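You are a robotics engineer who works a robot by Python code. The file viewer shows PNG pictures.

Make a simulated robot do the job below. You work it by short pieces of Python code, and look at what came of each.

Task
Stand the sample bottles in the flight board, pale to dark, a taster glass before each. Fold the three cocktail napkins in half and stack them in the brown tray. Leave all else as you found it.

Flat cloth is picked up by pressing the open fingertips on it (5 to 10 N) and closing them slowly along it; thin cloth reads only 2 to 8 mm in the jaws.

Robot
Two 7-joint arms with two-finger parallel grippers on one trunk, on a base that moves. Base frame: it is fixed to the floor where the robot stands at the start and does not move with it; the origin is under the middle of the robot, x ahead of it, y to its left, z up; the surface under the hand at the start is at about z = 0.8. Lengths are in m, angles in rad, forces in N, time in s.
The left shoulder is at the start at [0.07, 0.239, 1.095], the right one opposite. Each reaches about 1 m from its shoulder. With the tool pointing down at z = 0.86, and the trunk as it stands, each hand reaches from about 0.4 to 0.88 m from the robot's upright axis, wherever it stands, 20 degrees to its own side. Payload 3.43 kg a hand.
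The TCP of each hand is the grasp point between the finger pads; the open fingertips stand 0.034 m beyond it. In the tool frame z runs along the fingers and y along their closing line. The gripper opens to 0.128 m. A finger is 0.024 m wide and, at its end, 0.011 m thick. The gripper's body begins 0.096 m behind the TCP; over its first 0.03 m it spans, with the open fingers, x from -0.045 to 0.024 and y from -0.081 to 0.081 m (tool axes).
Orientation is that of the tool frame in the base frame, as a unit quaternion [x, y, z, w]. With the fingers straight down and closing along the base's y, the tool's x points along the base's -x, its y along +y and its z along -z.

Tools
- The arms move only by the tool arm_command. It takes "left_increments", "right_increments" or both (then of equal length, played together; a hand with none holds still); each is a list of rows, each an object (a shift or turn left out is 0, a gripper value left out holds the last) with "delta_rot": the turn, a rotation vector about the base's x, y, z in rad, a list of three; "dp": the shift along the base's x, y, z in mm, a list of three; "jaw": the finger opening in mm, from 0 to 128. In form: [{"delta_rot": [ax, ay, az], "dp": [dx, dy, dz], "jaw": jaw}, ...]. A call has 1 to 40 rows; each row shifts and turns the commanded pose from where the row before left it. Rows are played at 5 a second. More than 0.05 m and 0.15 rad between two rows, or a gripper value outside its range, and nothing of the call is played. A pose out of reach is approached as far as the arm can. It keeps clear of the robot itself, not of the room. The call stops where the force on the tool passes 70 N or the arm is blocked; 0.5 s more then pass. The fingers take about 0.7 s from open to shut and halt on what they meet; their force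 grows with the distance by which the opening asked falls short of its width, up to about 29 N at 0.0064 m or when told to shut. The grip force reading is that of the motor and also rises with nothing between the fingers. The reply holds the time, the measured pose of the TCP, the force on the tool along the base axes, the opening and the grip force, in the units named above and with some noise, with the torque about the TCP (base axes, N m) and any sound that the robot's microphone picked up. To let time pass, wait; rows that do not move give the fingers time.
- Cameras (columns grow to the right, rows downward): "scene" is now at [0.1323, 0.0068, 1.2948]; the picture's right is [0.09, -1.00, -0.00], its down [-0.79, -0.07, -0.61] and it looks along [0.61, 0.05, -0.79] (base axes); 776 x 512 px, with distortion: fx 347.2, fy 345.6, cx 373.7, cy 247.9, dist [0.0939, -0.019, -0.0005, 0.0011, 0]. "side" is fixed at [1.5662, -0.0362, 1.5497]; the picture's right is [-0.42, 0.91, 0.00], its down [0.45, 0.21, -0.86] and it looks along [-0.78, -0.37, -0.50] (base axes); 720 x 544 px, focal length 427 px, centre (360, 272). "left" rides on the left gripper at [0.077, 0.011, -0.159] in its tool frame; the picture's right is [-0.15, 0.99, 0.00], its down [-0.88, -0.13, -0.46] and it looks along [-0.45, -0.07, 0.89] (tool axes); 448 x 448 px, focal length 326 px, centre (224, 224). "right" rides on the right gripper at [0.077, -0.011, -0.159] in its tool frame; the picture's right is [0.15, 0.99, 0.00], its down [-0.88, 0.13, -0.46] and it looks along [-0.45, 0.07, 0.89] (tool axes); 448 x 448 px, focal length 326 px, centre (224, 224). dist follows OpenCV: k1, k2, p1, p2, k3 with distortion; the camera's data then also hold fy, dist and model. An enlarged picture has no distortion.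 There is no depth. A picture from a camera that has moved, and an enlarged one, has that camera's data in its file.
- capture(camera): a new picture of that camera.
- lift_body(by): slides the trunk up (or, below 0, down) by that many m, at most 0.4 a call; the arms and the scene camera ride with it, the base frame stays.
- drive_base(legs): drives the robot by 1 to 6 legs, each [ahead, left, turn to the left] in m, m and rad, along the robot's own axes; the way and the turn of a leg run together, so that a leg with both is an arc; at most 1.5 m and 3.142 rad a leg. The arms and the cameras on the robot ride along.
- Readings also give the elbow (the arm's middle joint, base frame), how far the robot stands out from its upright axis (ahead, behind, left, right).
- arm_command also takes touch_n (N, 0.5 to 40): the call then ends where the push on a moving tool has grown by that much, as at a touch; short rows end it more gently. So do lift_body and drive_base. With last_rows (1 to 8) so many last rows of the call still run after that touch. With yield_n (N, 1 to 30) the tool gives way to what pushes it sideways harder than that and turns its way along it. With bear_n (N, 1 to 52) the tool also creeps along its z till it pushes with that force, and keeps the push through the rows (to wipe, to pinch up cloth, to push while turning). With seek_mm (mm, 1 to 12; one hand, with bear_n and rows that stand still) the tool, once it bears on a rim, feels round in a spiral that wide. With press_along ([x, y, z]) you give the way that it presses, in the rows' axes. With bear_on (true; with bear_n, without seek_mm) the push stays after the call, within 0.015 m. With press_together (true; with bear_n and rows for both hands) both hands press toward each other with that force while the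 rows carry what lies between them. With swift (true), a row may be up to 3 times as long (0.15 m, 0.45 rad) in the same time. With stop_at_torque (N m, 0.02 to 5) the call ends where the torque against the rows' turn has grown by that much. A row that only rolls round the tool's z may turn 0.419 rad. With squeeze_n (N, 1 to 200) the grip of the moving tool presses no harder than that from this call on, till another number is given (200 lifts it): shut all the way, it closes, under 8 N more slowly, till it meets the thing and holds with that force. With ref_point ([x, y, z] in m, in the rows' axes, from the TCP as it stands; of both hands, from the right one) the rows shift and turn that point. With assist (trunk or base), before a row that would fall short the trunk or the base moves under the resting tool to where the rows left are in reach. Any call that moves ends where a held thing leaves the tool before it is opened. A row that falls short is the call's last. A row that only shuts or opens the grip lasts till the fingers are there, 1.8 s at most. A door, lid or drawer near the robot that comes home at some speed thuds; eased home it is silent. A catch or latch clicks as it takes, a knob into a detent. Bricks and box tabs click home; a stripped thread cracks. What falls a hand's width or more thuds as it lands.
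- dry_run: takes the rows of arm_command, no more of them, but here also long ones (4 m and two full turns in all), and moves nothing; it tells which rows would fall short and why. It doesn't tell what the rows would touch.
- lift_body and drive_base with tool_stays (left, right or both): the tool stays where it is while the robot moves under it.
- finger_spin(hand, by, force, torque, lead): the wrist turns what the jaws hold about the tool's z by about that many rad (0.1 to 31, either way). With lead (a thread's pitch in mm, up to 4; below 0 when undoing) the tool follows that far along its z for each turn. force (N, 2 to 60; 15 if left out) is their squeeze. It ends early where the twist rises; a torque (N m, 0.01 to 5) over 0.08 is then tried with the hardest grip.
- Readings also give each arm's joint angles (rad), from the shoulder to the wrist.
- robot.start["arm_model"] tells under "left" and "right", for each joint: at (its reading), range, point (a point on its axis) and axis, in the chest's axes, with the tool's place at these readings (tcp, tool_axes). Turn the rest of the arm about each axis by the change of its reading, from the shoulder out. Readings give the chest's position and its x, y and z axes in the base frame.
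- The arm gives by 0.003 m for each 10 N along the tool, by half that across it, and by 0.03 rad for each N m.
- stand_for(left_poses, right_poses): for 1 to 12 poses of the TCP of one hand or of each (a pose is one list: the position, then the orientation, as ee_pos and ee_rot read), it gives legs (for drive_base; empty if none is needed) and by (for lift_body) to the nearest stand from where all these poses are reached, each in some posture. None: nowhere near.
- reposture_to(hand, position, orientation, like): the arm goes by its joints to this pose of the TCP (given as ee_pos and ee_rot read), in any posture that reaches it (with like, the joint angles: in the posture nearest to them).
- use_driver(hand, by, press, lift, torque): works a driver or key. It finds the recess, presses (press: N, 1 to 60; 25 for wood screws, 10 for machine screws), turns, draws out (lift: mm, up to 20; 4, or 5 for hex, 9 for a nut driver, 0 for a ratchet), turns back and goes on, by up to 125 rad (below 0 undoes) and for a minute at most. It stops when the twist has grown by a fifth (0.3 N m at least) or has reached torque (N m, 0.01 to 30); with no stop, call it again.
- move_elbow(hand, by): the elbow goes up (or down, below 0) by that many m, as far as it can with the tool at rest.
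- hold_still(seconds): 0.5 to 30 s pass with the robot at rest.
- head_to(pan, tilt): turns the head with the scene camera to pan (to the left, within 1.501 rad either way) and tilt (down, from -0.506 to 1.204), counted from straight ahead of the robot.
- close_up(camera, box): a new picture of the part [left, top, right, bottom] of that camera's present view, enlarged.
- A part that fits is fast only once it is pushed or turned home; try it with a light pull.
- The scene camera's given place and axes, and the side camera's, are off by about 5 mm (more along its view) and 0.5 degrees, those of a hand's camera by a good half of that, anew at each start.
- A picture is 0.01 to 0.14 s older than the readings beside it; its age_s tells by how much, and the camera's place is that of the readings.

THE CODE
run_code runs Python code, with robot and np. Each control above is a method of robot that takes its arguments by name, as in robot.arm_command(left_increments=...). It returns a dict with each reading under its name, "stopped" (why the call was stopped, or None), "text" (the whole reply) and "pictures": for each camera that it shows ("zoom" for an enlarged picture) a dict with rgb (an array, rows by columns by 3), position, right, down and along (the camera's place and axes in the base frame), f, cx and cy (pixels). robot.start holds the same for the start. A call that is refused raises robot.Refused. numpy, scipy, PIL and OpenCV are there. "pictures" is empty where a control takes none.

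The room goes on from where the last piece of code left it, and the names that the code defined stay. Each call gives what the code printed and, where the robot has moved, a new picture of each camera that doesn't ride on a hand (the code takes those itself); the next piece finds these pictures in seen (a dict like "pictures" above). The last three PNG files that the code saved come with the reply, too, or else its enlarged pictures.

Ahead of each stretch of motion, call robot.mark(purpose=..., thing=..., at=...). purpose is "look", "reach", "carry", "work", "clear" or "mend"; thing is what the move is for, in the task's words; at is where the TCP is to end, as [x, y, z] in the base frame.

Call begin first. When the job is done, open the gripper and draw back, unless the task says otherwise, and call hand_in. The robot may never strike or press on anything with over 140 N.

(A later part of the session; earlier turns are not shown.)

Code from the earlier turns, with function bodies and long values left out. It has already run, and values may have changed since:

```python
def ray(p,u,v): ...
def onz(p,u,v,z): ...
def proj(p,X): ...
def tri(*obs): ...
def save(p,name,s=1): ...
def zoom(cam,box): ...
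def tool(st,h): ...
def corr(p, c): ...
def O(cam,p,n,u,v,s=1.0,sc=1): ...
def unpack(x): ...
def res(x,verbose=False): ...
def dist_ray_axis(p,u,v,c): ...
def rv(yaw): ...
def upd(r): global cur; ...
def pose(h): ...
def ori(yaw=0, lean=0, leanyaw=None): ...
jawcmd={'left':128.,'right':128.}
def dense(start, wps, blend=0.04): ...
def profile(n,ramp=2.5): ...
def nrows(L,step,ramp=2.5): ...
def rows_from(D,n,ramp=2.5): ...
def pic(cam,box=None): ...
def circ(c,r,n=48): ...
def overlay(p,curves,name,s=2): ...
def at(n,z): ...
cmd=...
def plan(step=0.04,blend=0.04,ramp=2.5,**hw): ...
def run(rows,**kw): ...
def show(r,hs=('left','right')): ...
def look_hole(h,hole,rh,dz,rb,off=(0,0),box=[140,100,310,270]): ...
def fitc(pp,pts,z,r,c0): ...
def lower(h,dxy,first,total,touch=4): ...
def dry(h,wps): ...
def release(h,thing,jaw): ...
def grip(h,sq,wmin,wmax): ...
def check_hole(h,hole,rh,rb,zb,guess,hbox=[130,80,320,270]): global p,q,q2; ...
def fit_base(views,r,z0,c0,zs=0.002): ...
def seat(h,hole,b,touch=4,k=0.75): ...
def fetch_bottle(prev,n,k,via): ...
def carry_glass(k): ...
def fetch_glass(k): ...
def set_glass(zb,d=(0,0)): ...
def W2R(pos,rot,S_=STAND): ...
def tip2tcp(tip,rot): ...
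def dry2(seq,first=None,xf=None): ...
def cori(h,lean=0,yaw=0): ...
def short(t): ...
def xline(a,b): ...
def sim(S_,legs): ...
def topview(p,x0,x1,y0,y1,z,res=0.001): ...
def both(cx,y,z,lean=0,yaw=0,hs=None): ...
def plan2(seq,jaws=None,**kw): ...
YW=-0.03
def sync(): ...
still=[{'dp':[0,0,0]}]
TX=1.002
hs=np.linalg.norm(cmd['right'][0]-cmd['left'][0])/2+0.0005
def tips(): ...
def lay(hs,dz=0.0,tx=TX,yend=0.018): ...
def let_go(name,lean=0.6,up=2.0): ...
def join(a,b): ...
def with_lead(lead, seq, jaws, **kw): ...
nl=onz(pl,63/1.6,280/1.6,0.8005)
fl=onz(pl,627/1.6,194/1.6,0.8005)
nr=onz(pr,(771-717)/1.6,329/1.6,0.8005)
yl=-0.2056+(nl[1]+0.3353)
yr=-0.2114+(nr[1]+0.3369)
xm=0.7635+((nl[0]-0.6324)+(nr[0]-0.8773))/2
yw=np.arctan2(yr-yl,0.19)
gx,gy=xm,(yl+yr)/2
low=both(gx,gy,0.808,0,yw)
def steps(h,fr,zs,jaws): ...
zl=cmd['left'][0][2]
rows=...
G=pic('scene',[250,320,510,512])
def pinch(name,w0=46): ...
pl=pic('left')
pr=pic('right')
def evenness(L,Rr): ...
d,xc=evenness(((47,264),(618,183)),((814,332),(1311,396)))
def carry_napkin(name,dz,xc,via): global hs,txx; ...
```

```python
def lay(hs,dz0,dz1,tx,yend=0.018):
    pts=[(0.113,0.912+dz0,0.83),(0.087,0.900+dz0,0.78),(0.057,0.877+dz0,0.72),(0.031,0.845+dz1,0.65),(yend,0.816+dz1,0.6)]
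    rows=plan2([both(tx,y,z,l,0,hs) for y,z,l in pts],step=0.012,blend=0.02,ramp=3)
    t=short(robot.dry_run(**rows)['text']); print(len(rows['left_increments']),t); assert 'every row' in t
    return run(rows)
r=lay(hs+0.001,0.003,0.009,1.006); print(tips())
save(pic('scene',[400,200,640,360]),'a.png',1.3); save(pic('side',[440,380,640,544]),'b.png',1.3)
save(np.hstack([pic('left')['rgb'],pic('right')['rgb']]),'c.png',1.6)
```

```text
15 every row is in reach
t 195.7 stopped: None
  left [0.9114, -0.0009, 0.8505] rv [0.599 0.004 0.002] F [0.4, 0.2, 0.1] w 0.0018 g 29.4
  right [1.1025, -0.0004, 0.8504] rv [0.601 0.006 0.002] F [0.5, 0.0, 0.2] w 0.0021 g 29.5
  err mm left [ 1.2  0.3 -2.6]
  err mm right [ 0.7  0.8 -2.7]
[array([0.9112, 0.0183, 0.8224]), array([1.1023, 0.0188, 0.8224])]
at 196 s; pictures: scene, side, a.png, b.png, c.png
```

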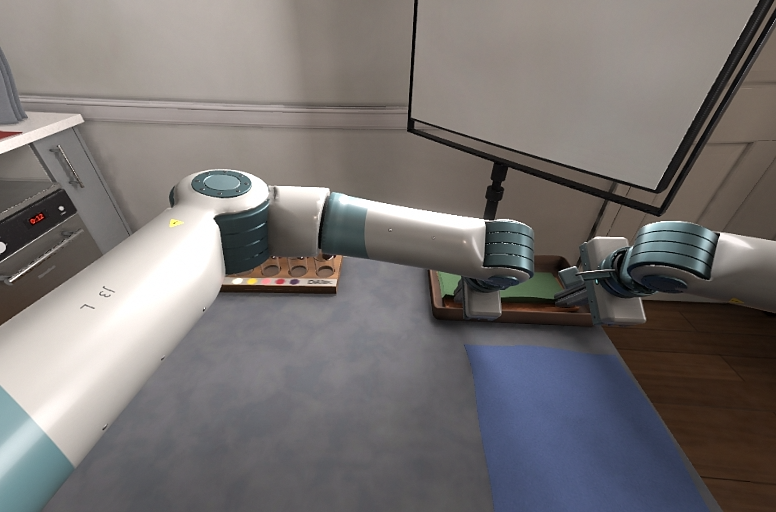

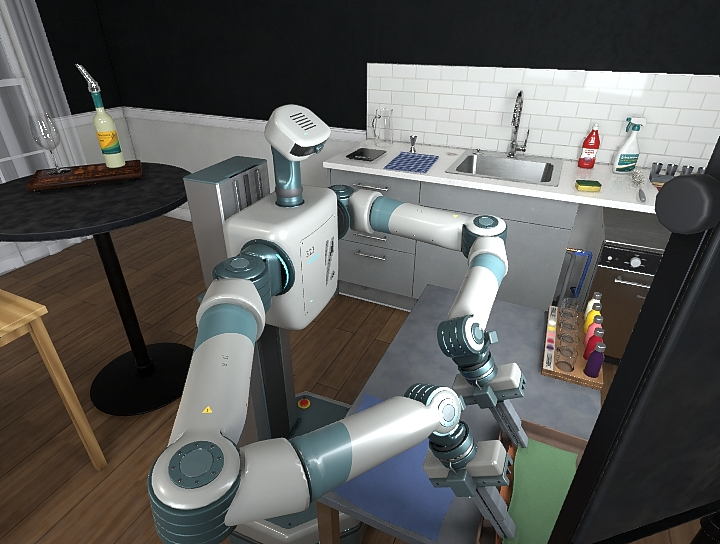

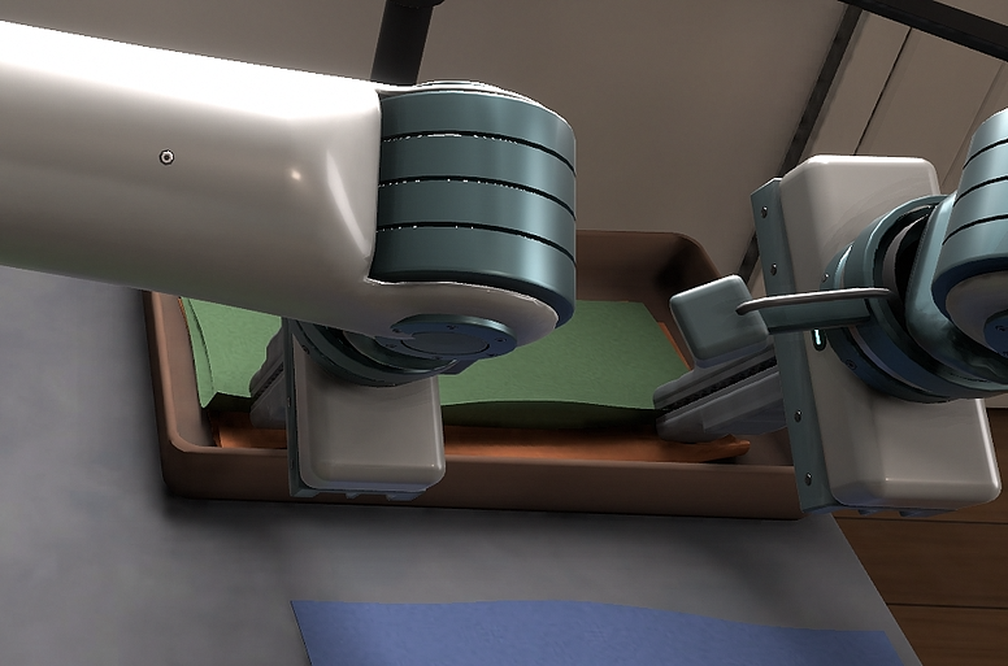

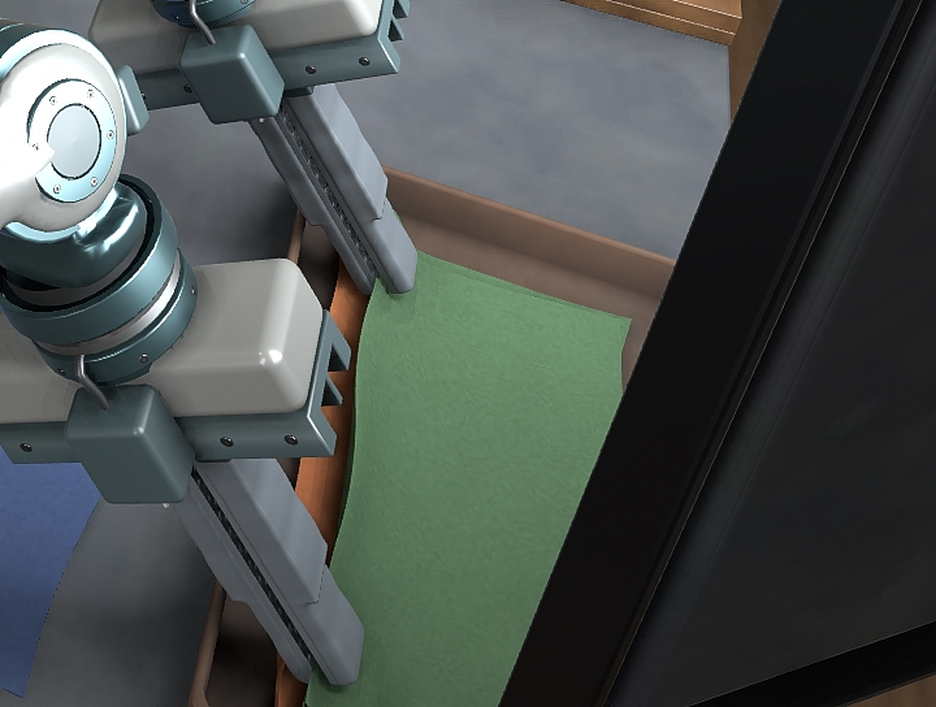

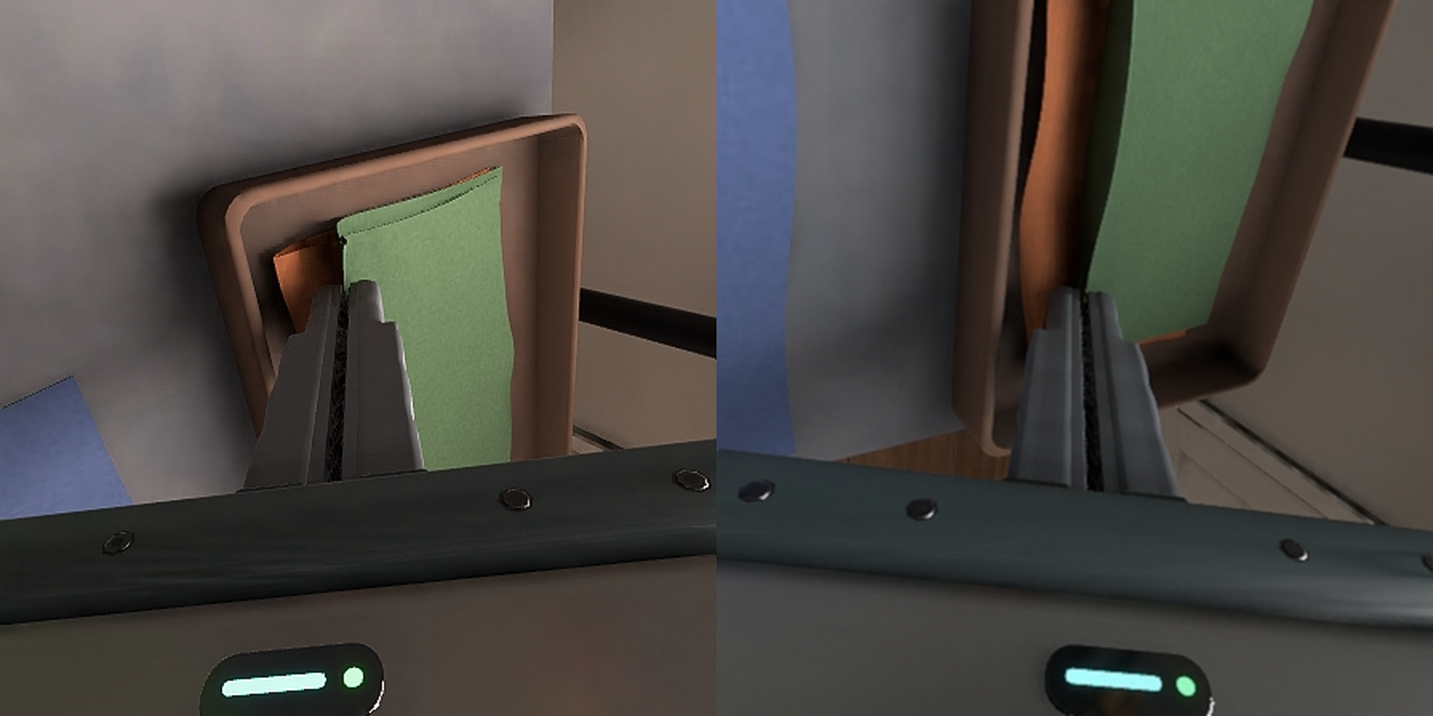

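```python
bx,by=1.0305,-0.210
lead=let_go('green',up=1.0)
rows=with_lead(lead,[both(1.008,-0.04,0.90,0.5,0),both(bx,by+0.01,0.895,0.03,YW),both(bx,by,0.85,0,YW),both(bx,by,0.808,0,YW)],[22,46,46,46],step=0.032,blend=0.035,ramp=3)
t=short(robot.dry_run(**rows)['text']); print(len(rows['left_increments']),t); assert 'every row' in t
k=len(lead)+2
r=run({h:v for h,v in rows.items()}); print(tips())
pl=pic('left'); pr=pic('right')
save(pic('scene',[400,200,776,512]),'a.png',1.3); save(pic('side',[440,380,640,544]),'b.png',1.3)
save(np.hstack([pl['rgb'],pr['rgb']]),'c.png',1.6)
```

```text
18 every row is in reach
t 199.7 stopped: None
  left [0.9322, -0.2087, 0.841] rv [ 0.004  0.    -0.032] F [0.6, 0.5, 0.7] w 0.0454 g 0.0
  right [1.1256, -0.2135, 0.8423] rv [ 0.     0.004 -0.028] F [0.3, 0.3, -0.2] w 0.0454 g 0.0
  err mm left [-3.3 -1.5 -1. ]
  err mm right [ 0.1 -0.7  0.3]
[array([ 0.9322, -0.2086,  0.807 ]), array([ 1.1255, -0.2135,  0.8083])]
at 200 s; pictures: scene, side, a.png, b.png, c.png
```

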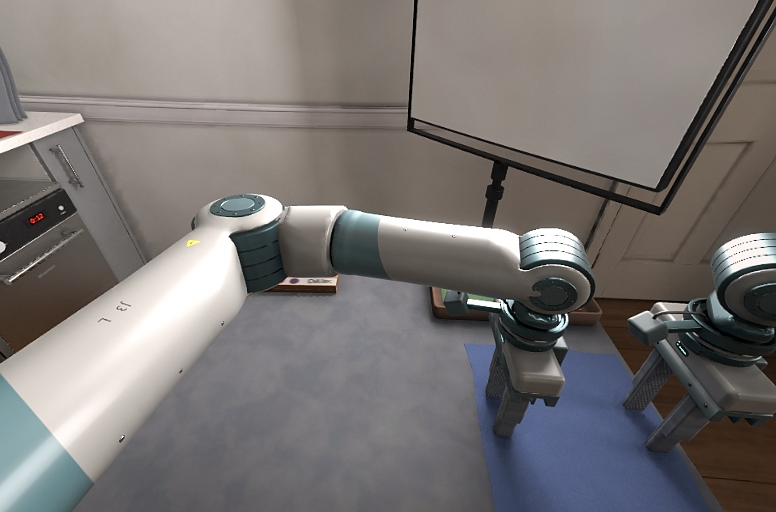

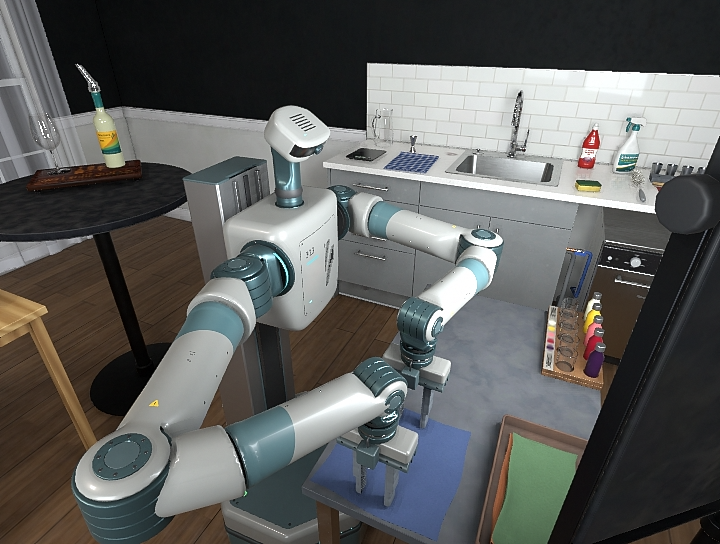

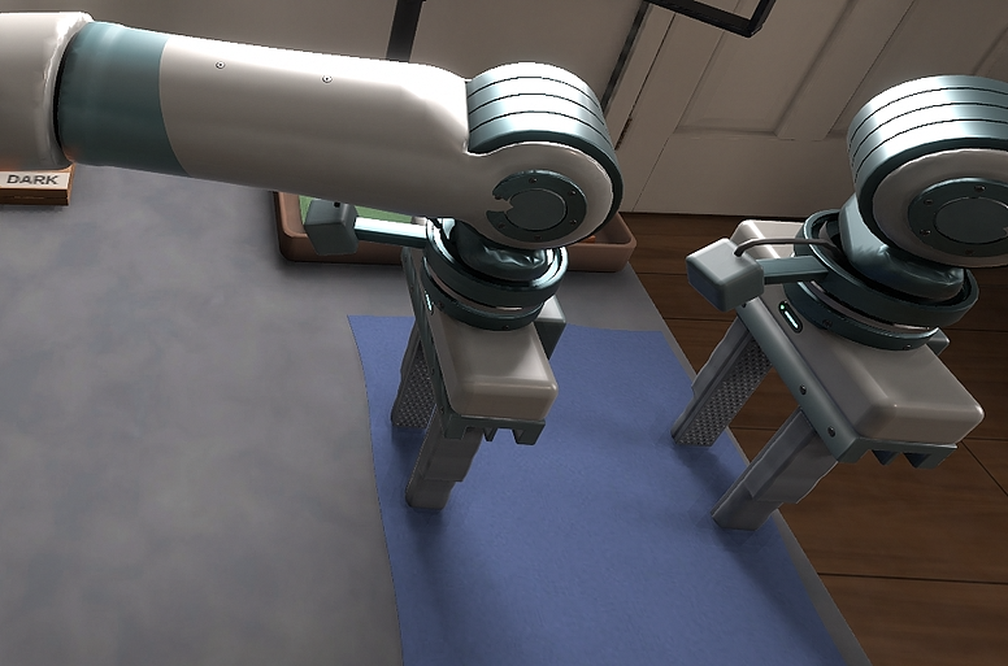

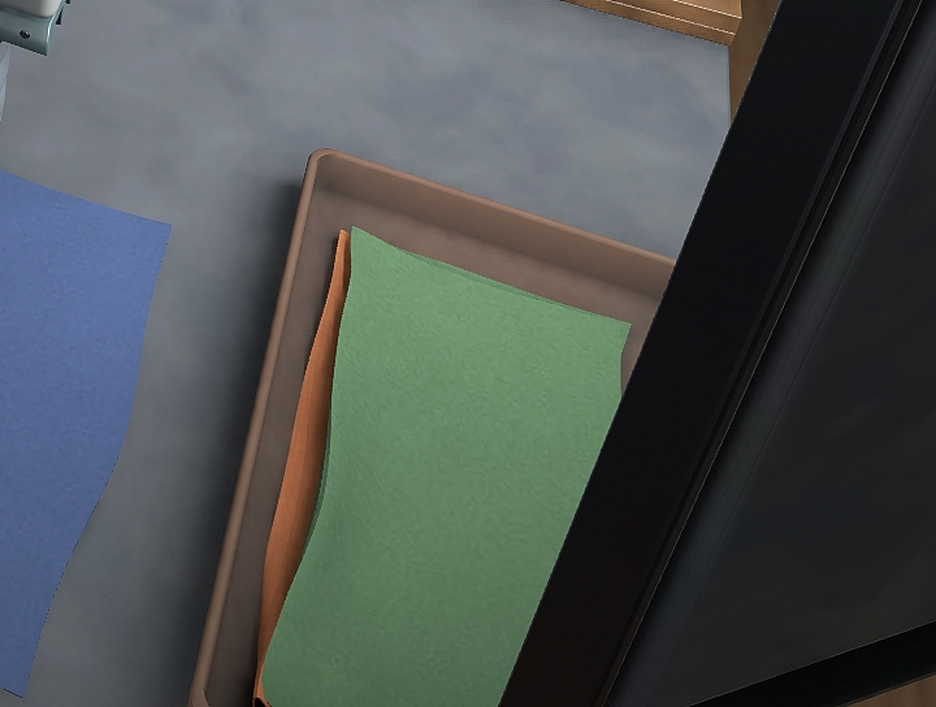

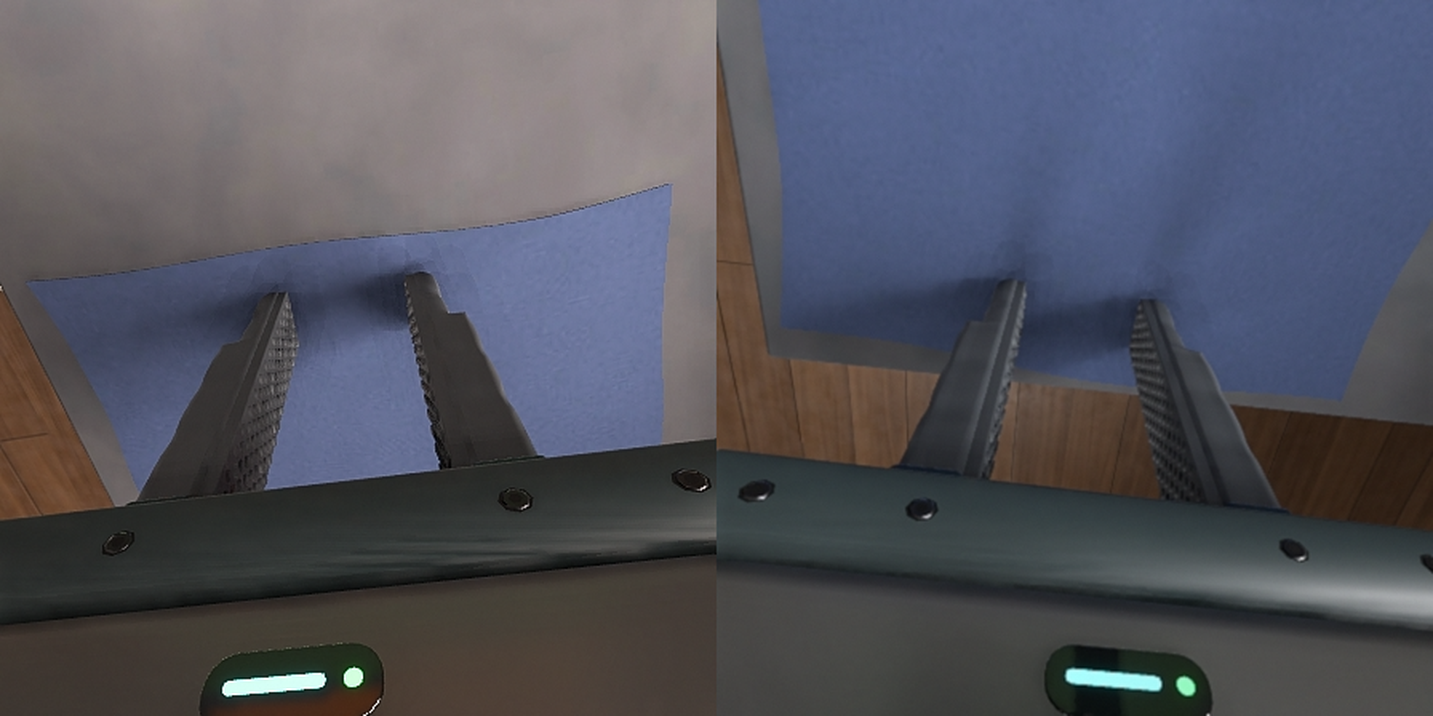

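```python
evenness(((27,281),(672,183)),((782,326),(1344,402)))
r=pinch('blue')
pl=pic('left'); pr=pic('right')
save(pic('side',[300,380,490,544]),'a.png',1.3); save(np.hstack([pl['rgb'],pr['rgb']]),'c.png',1.6)
```

```text
[array([ 0.8997, -0.3346,  0.8005]), array([ 0.9074, -0.0833,  0.8005])] [array([ 1.1451, -0.3381,  0.8005]), array([ 1.1546, -0.0882,  0.8005])]
near/far [0.126  0.1253 0.1246 0.1253]
t 201.1 stopped: None
  left [0.9329, -0.2075, 0.8348] rv [ 0.002  0.    -0.032] F [1.0, 0.5, 8.3] w 0.0454 g 0.1
  right [1.1257, -0.2138, 0.8354] rv [ 0.     0.    -0.032] F [1.4, -2.1, 9.1] w 0.0454 g 0.1
t 205.2 stopped: stopped in row 9 (left hand): the held thing left the tool; the commanded pose is now the measured one
  left [0.9329, -0.2086, 0.8375] rv [ 0.     0.006 -0.036] F [0.6, -0.4, 1.1] w 0.0038 g 0.6
  right [1.1243, -0.2127, 0.8356] rv [ 0.002  0.008 -0.034] F [0.8, 0.6, 1.2] w 0.0044 g 0.0
  > stopped in row 9 (left hand): the held thing left the tool; the commanded pose is now the measured one
t 206.2 stopped: None
  left [0.9328, -0.2087, 0.8374] rv [ 0.     0.004 -0.038] F [0.5, 0.5, 8.0] w 0.0021 g 28.8
  right [1.1243, -0.2128, 0.8354] rv [ 0.002  0.012 -0.032] F [-1.3, 1.4, 8.0] w 0.0019 g 29.4
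at 206 s; pictures: scene, side, a.png, c.png
```

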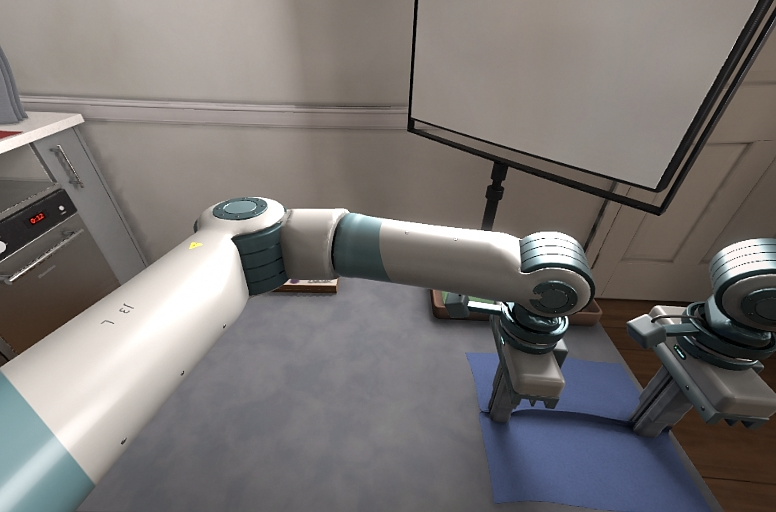

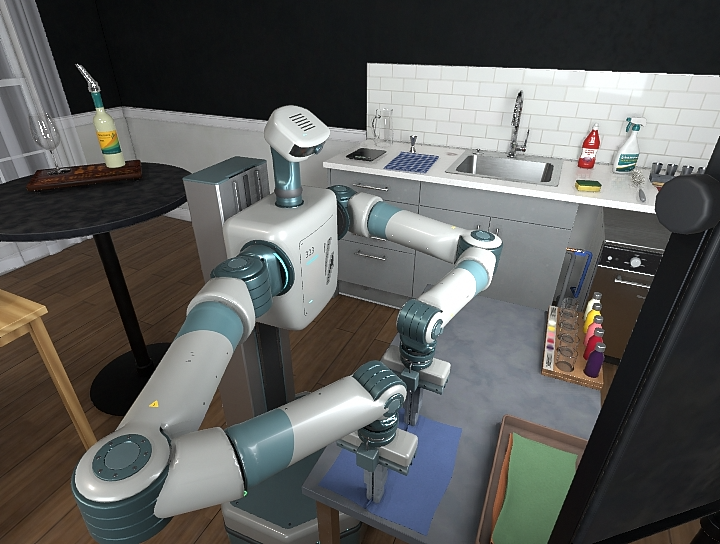

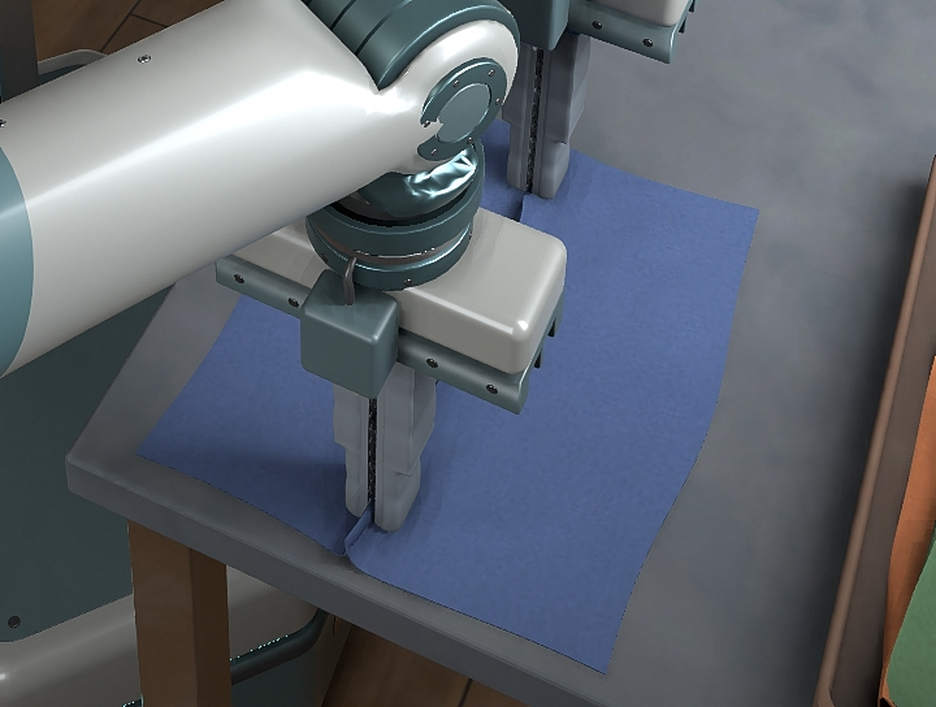

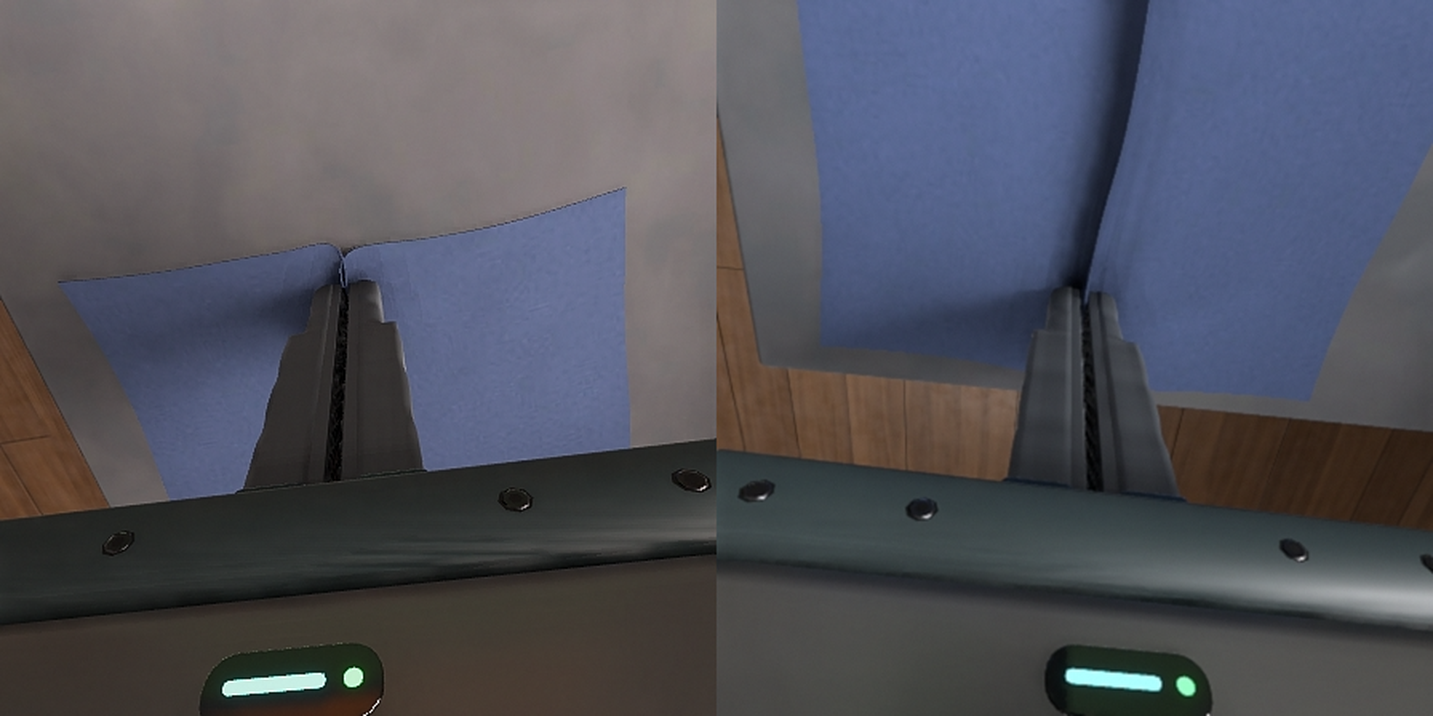

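```python
d,xc=evenness(((58,282),(626,187)),((821,344),(1310,402)))
assert abs(d[0]-d[1])<0.014 and abs(d[2]-d[3])<0.014
carry_napkin('blue',0.008,xc,[(1.018,-0.13,0.967,0.3)])
```

```text
[array([ 0.9024, -0.3201,  0.8005]), array([ 0.9064, -0.1004,  0.8005])] [array([ 1.1479, -0.3188,  0.8005]), array([ 1.1536, -0.1061,  0.8005])]
near/far [0.1114 0.1083 0.1061 0.1066]
hs 0.09577716324886643 tx 1.0019591710814029
23 every row is in reach
t 211.3 stopped: None
  left [0.9082, 0.0977, 0.9488] rv [0.847 0.002 0.002] F [0.1, 0.3, -0.7] w 0.0021 g 28.8
  right [1.0978, 0.0985, 0.9515] rv [ 0.848 -0.002 -0.004] F [0.0, 0.0, -0.4] w 0.0019 g 29.2
  err mm left [ 2.  -0.8 -6.6]
  err mm right [ 0.1  0.  -3.9]
[array([0.9081, 0.1232, 0.9263]), array([1.0979, 0.124 , 0.929 ])]
at 212 s; pictures: scene, side, a.png, c.png
```

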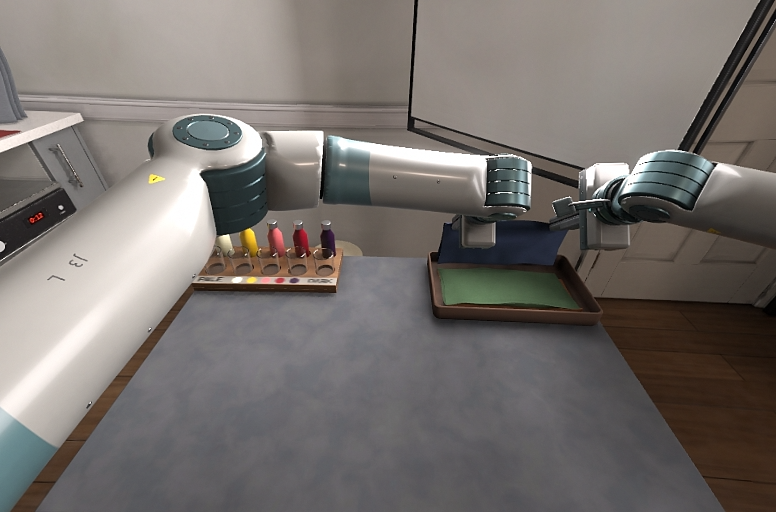

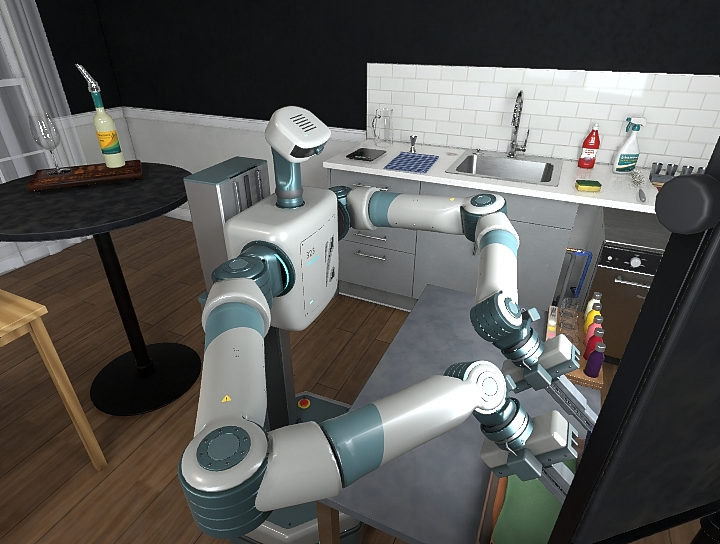

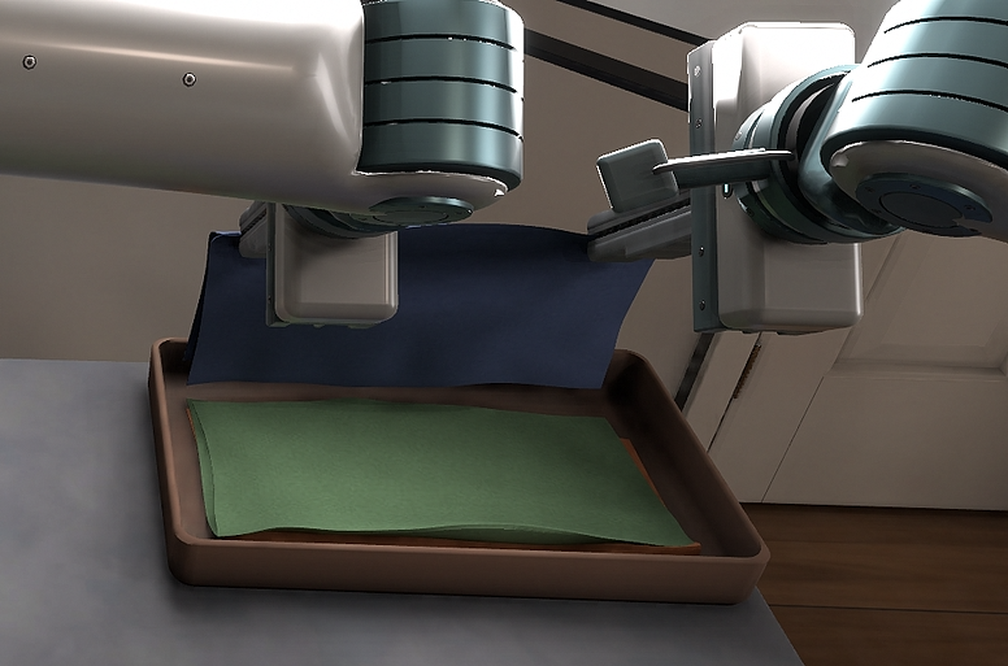

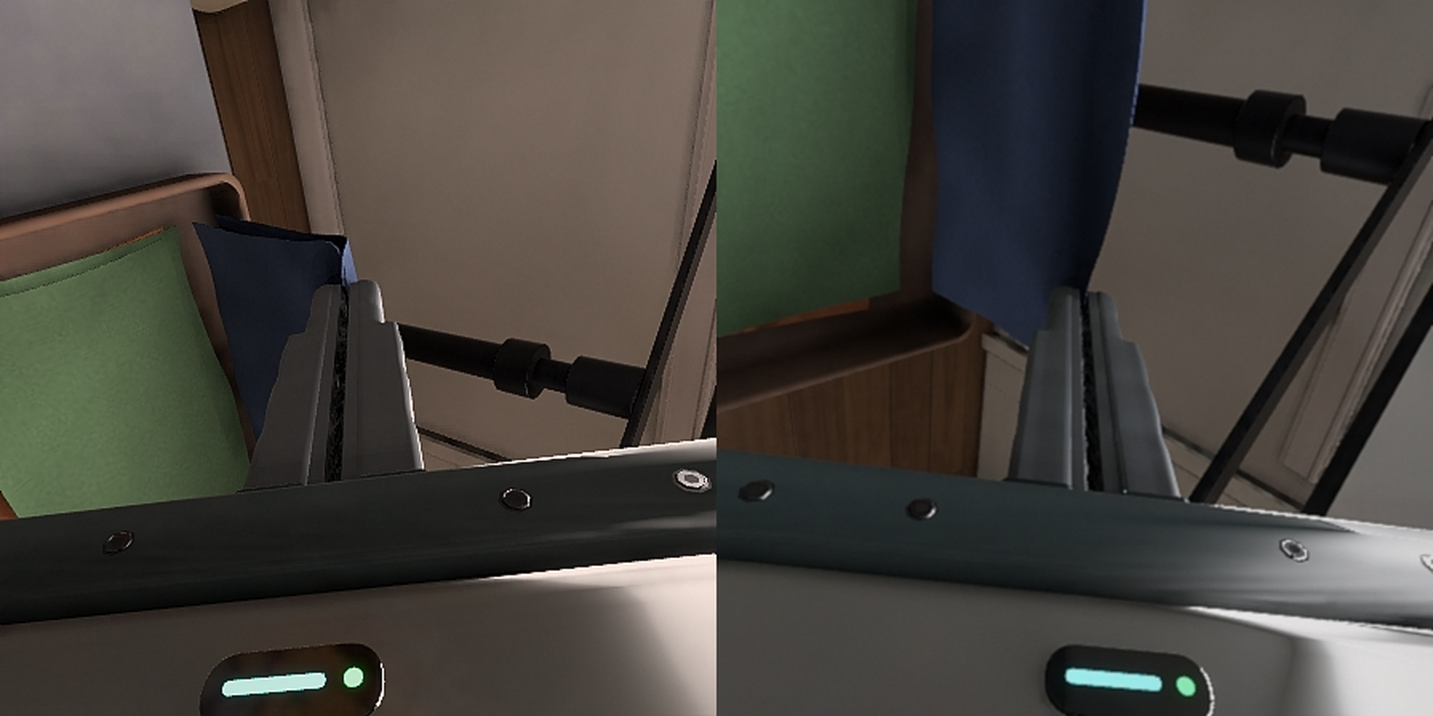

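```python
cmd['left'][0][2]-=0.0055; cmd['right'][0][2]-=0.0035
r=lay(hs+0.0005,0.004,0.012,1.002,yend=0.016); print(tips())
save(pic('scene',[400,200,640,360]),'a.png',1.3); save(pic('side',[440,380,640,544]),'b.png',1.3)
save(np.hstack([pic('left')['rgb'],pic('right')['rgb']]),'c.png',1.6)
```

```text
15 every row is in reach
t 215.5 stopped: None
  left [0.9069, -0.003, 0.8578] rv [ 0.601 -0.004  0.006] F [0.9, -0.1, 0.5] w 0.0015 g 28.9
  right [1.0992, -0.0033, 0.8563] rv [ 0.603  0.004 -0.002] F [-2.4, 0.0, -0.1] w 0.0019 g 29.4
  err mm left [1.2 0.2 1.7]
  err mm right [ 0.9 -0.1  0.2]
[array([0.907 , 0.0162, 0.8298]), array([1.0991, 0.016 , 0.8283])]
at 216 s; pictures: scene, side, a.png, b.png, c.png
```

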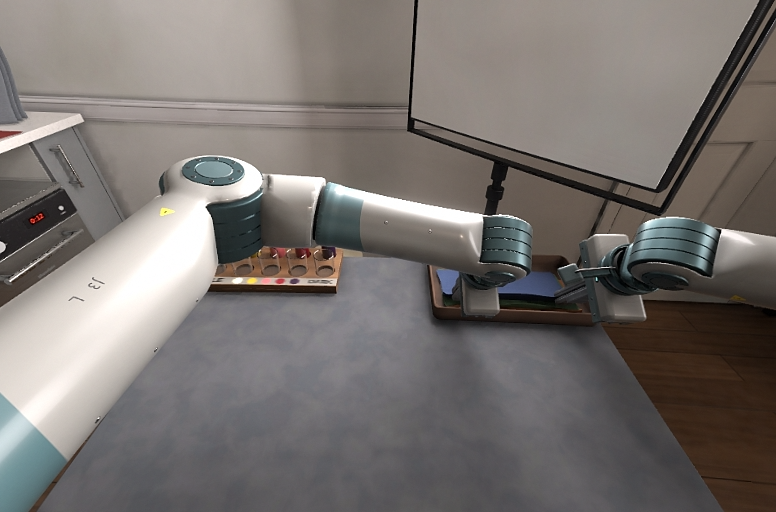

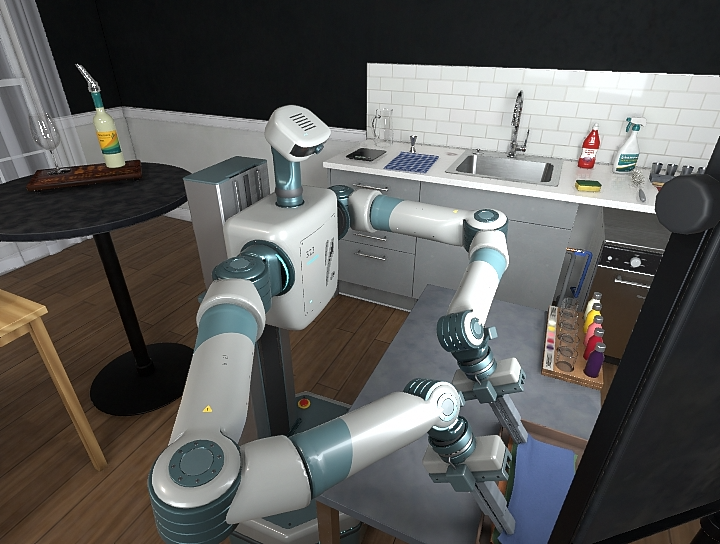

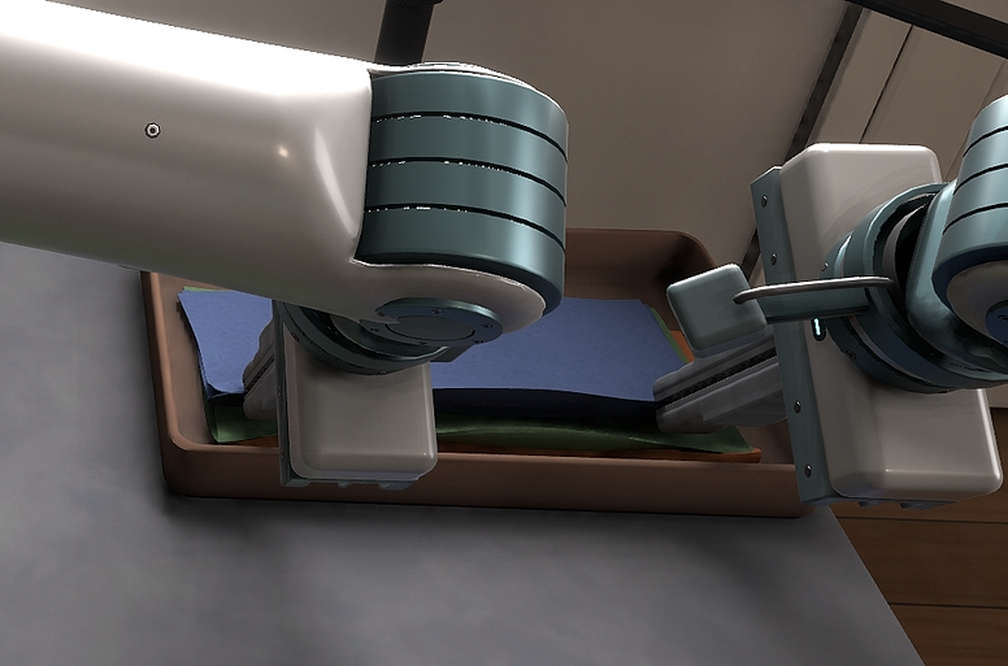

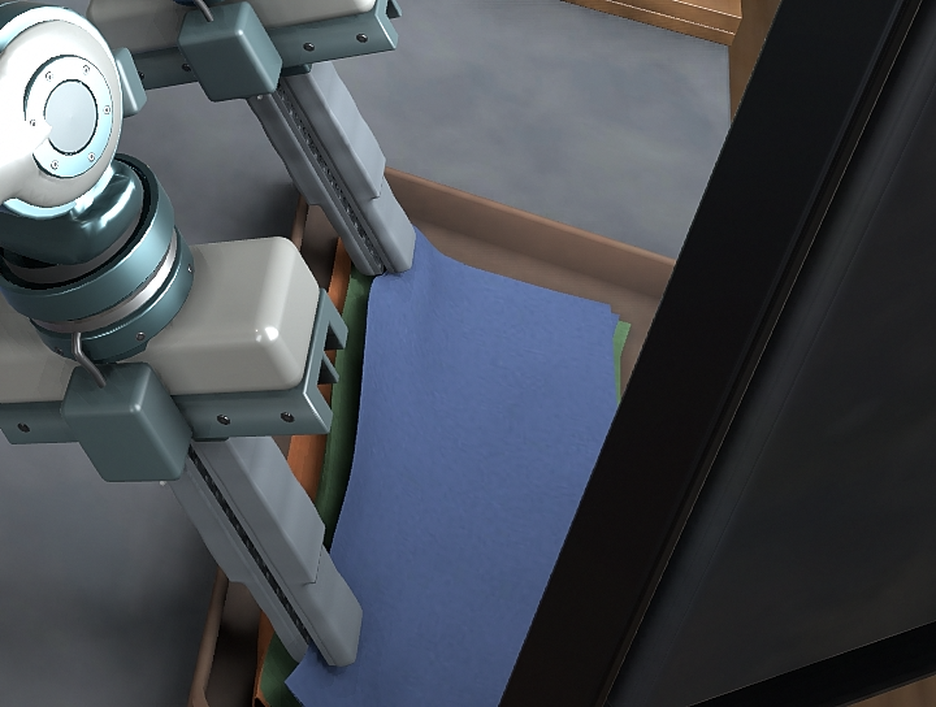

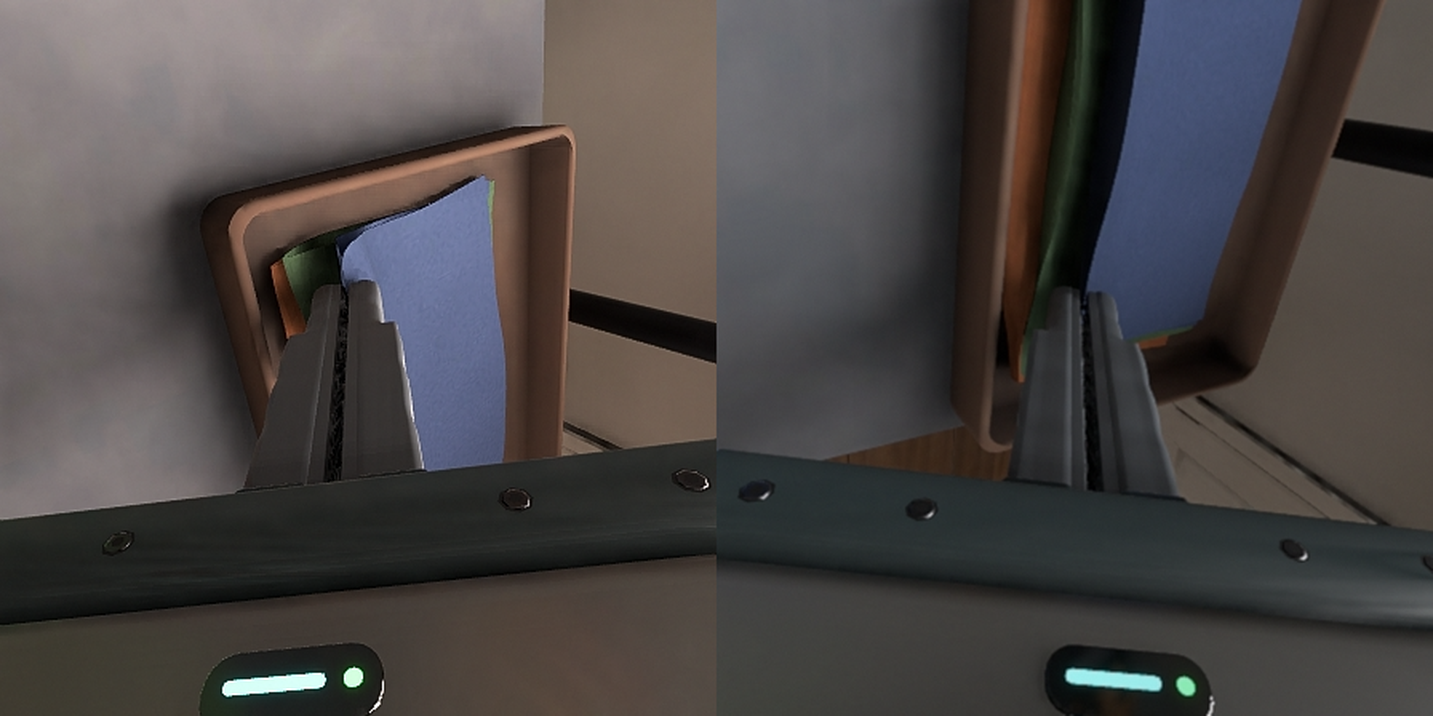

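```python
lead=let_go('blue',up=0.0)
fin={'left':(tip2tcp([0.74,-0.21,0.97],cori('left')),cori('left')),'right':(tip2tcp([1.06,-0.20,0.97],cori('right',0.1)),cori('right',0.1))}
robot.mark(purpose='clear',thing='blue cocktail napkin',at=list(fin['left'][0]))
rows=with_lead(lead,[both(1.002,-0.045,0.915,0.5,0),fin],[22,128],step=0.034,blend=0.035,ramp=3)
t=short(robot.dry_run(**rows)['text']); print(len(rows['left_increments']),t); assert 'every row' in t
r=run(rows)
save(pic('scene',[420,235,620,340]),'a.png',1.4); save(pic('side',[460,400,620,544]),'b.png',1.3)
save(np.hstack([pic('left')['rgb'],pic('right')['rgb']]),'c.png',1.6)
```

```text
17 every row is in reach
t 219.6 stopped: None
  left [0.7431, -0.2113, 1.0045] rv [0.002 0.    0.002] F [-0.7, -0.2, 0.5] w 0.1278 g 0.1
  right [1.059, -0.2038, 1.0039] rv [ 0.104 -0.004  0.   ] F [0.1, -0.2, 0.7] w 0.128 g 0.0
  err mm left [ 3.1 -1.3  0.5]
  err mm right [-1.  -0.4  0.1]
at 220 s; pictures: scene, side, a.png, b.png, c.png
```

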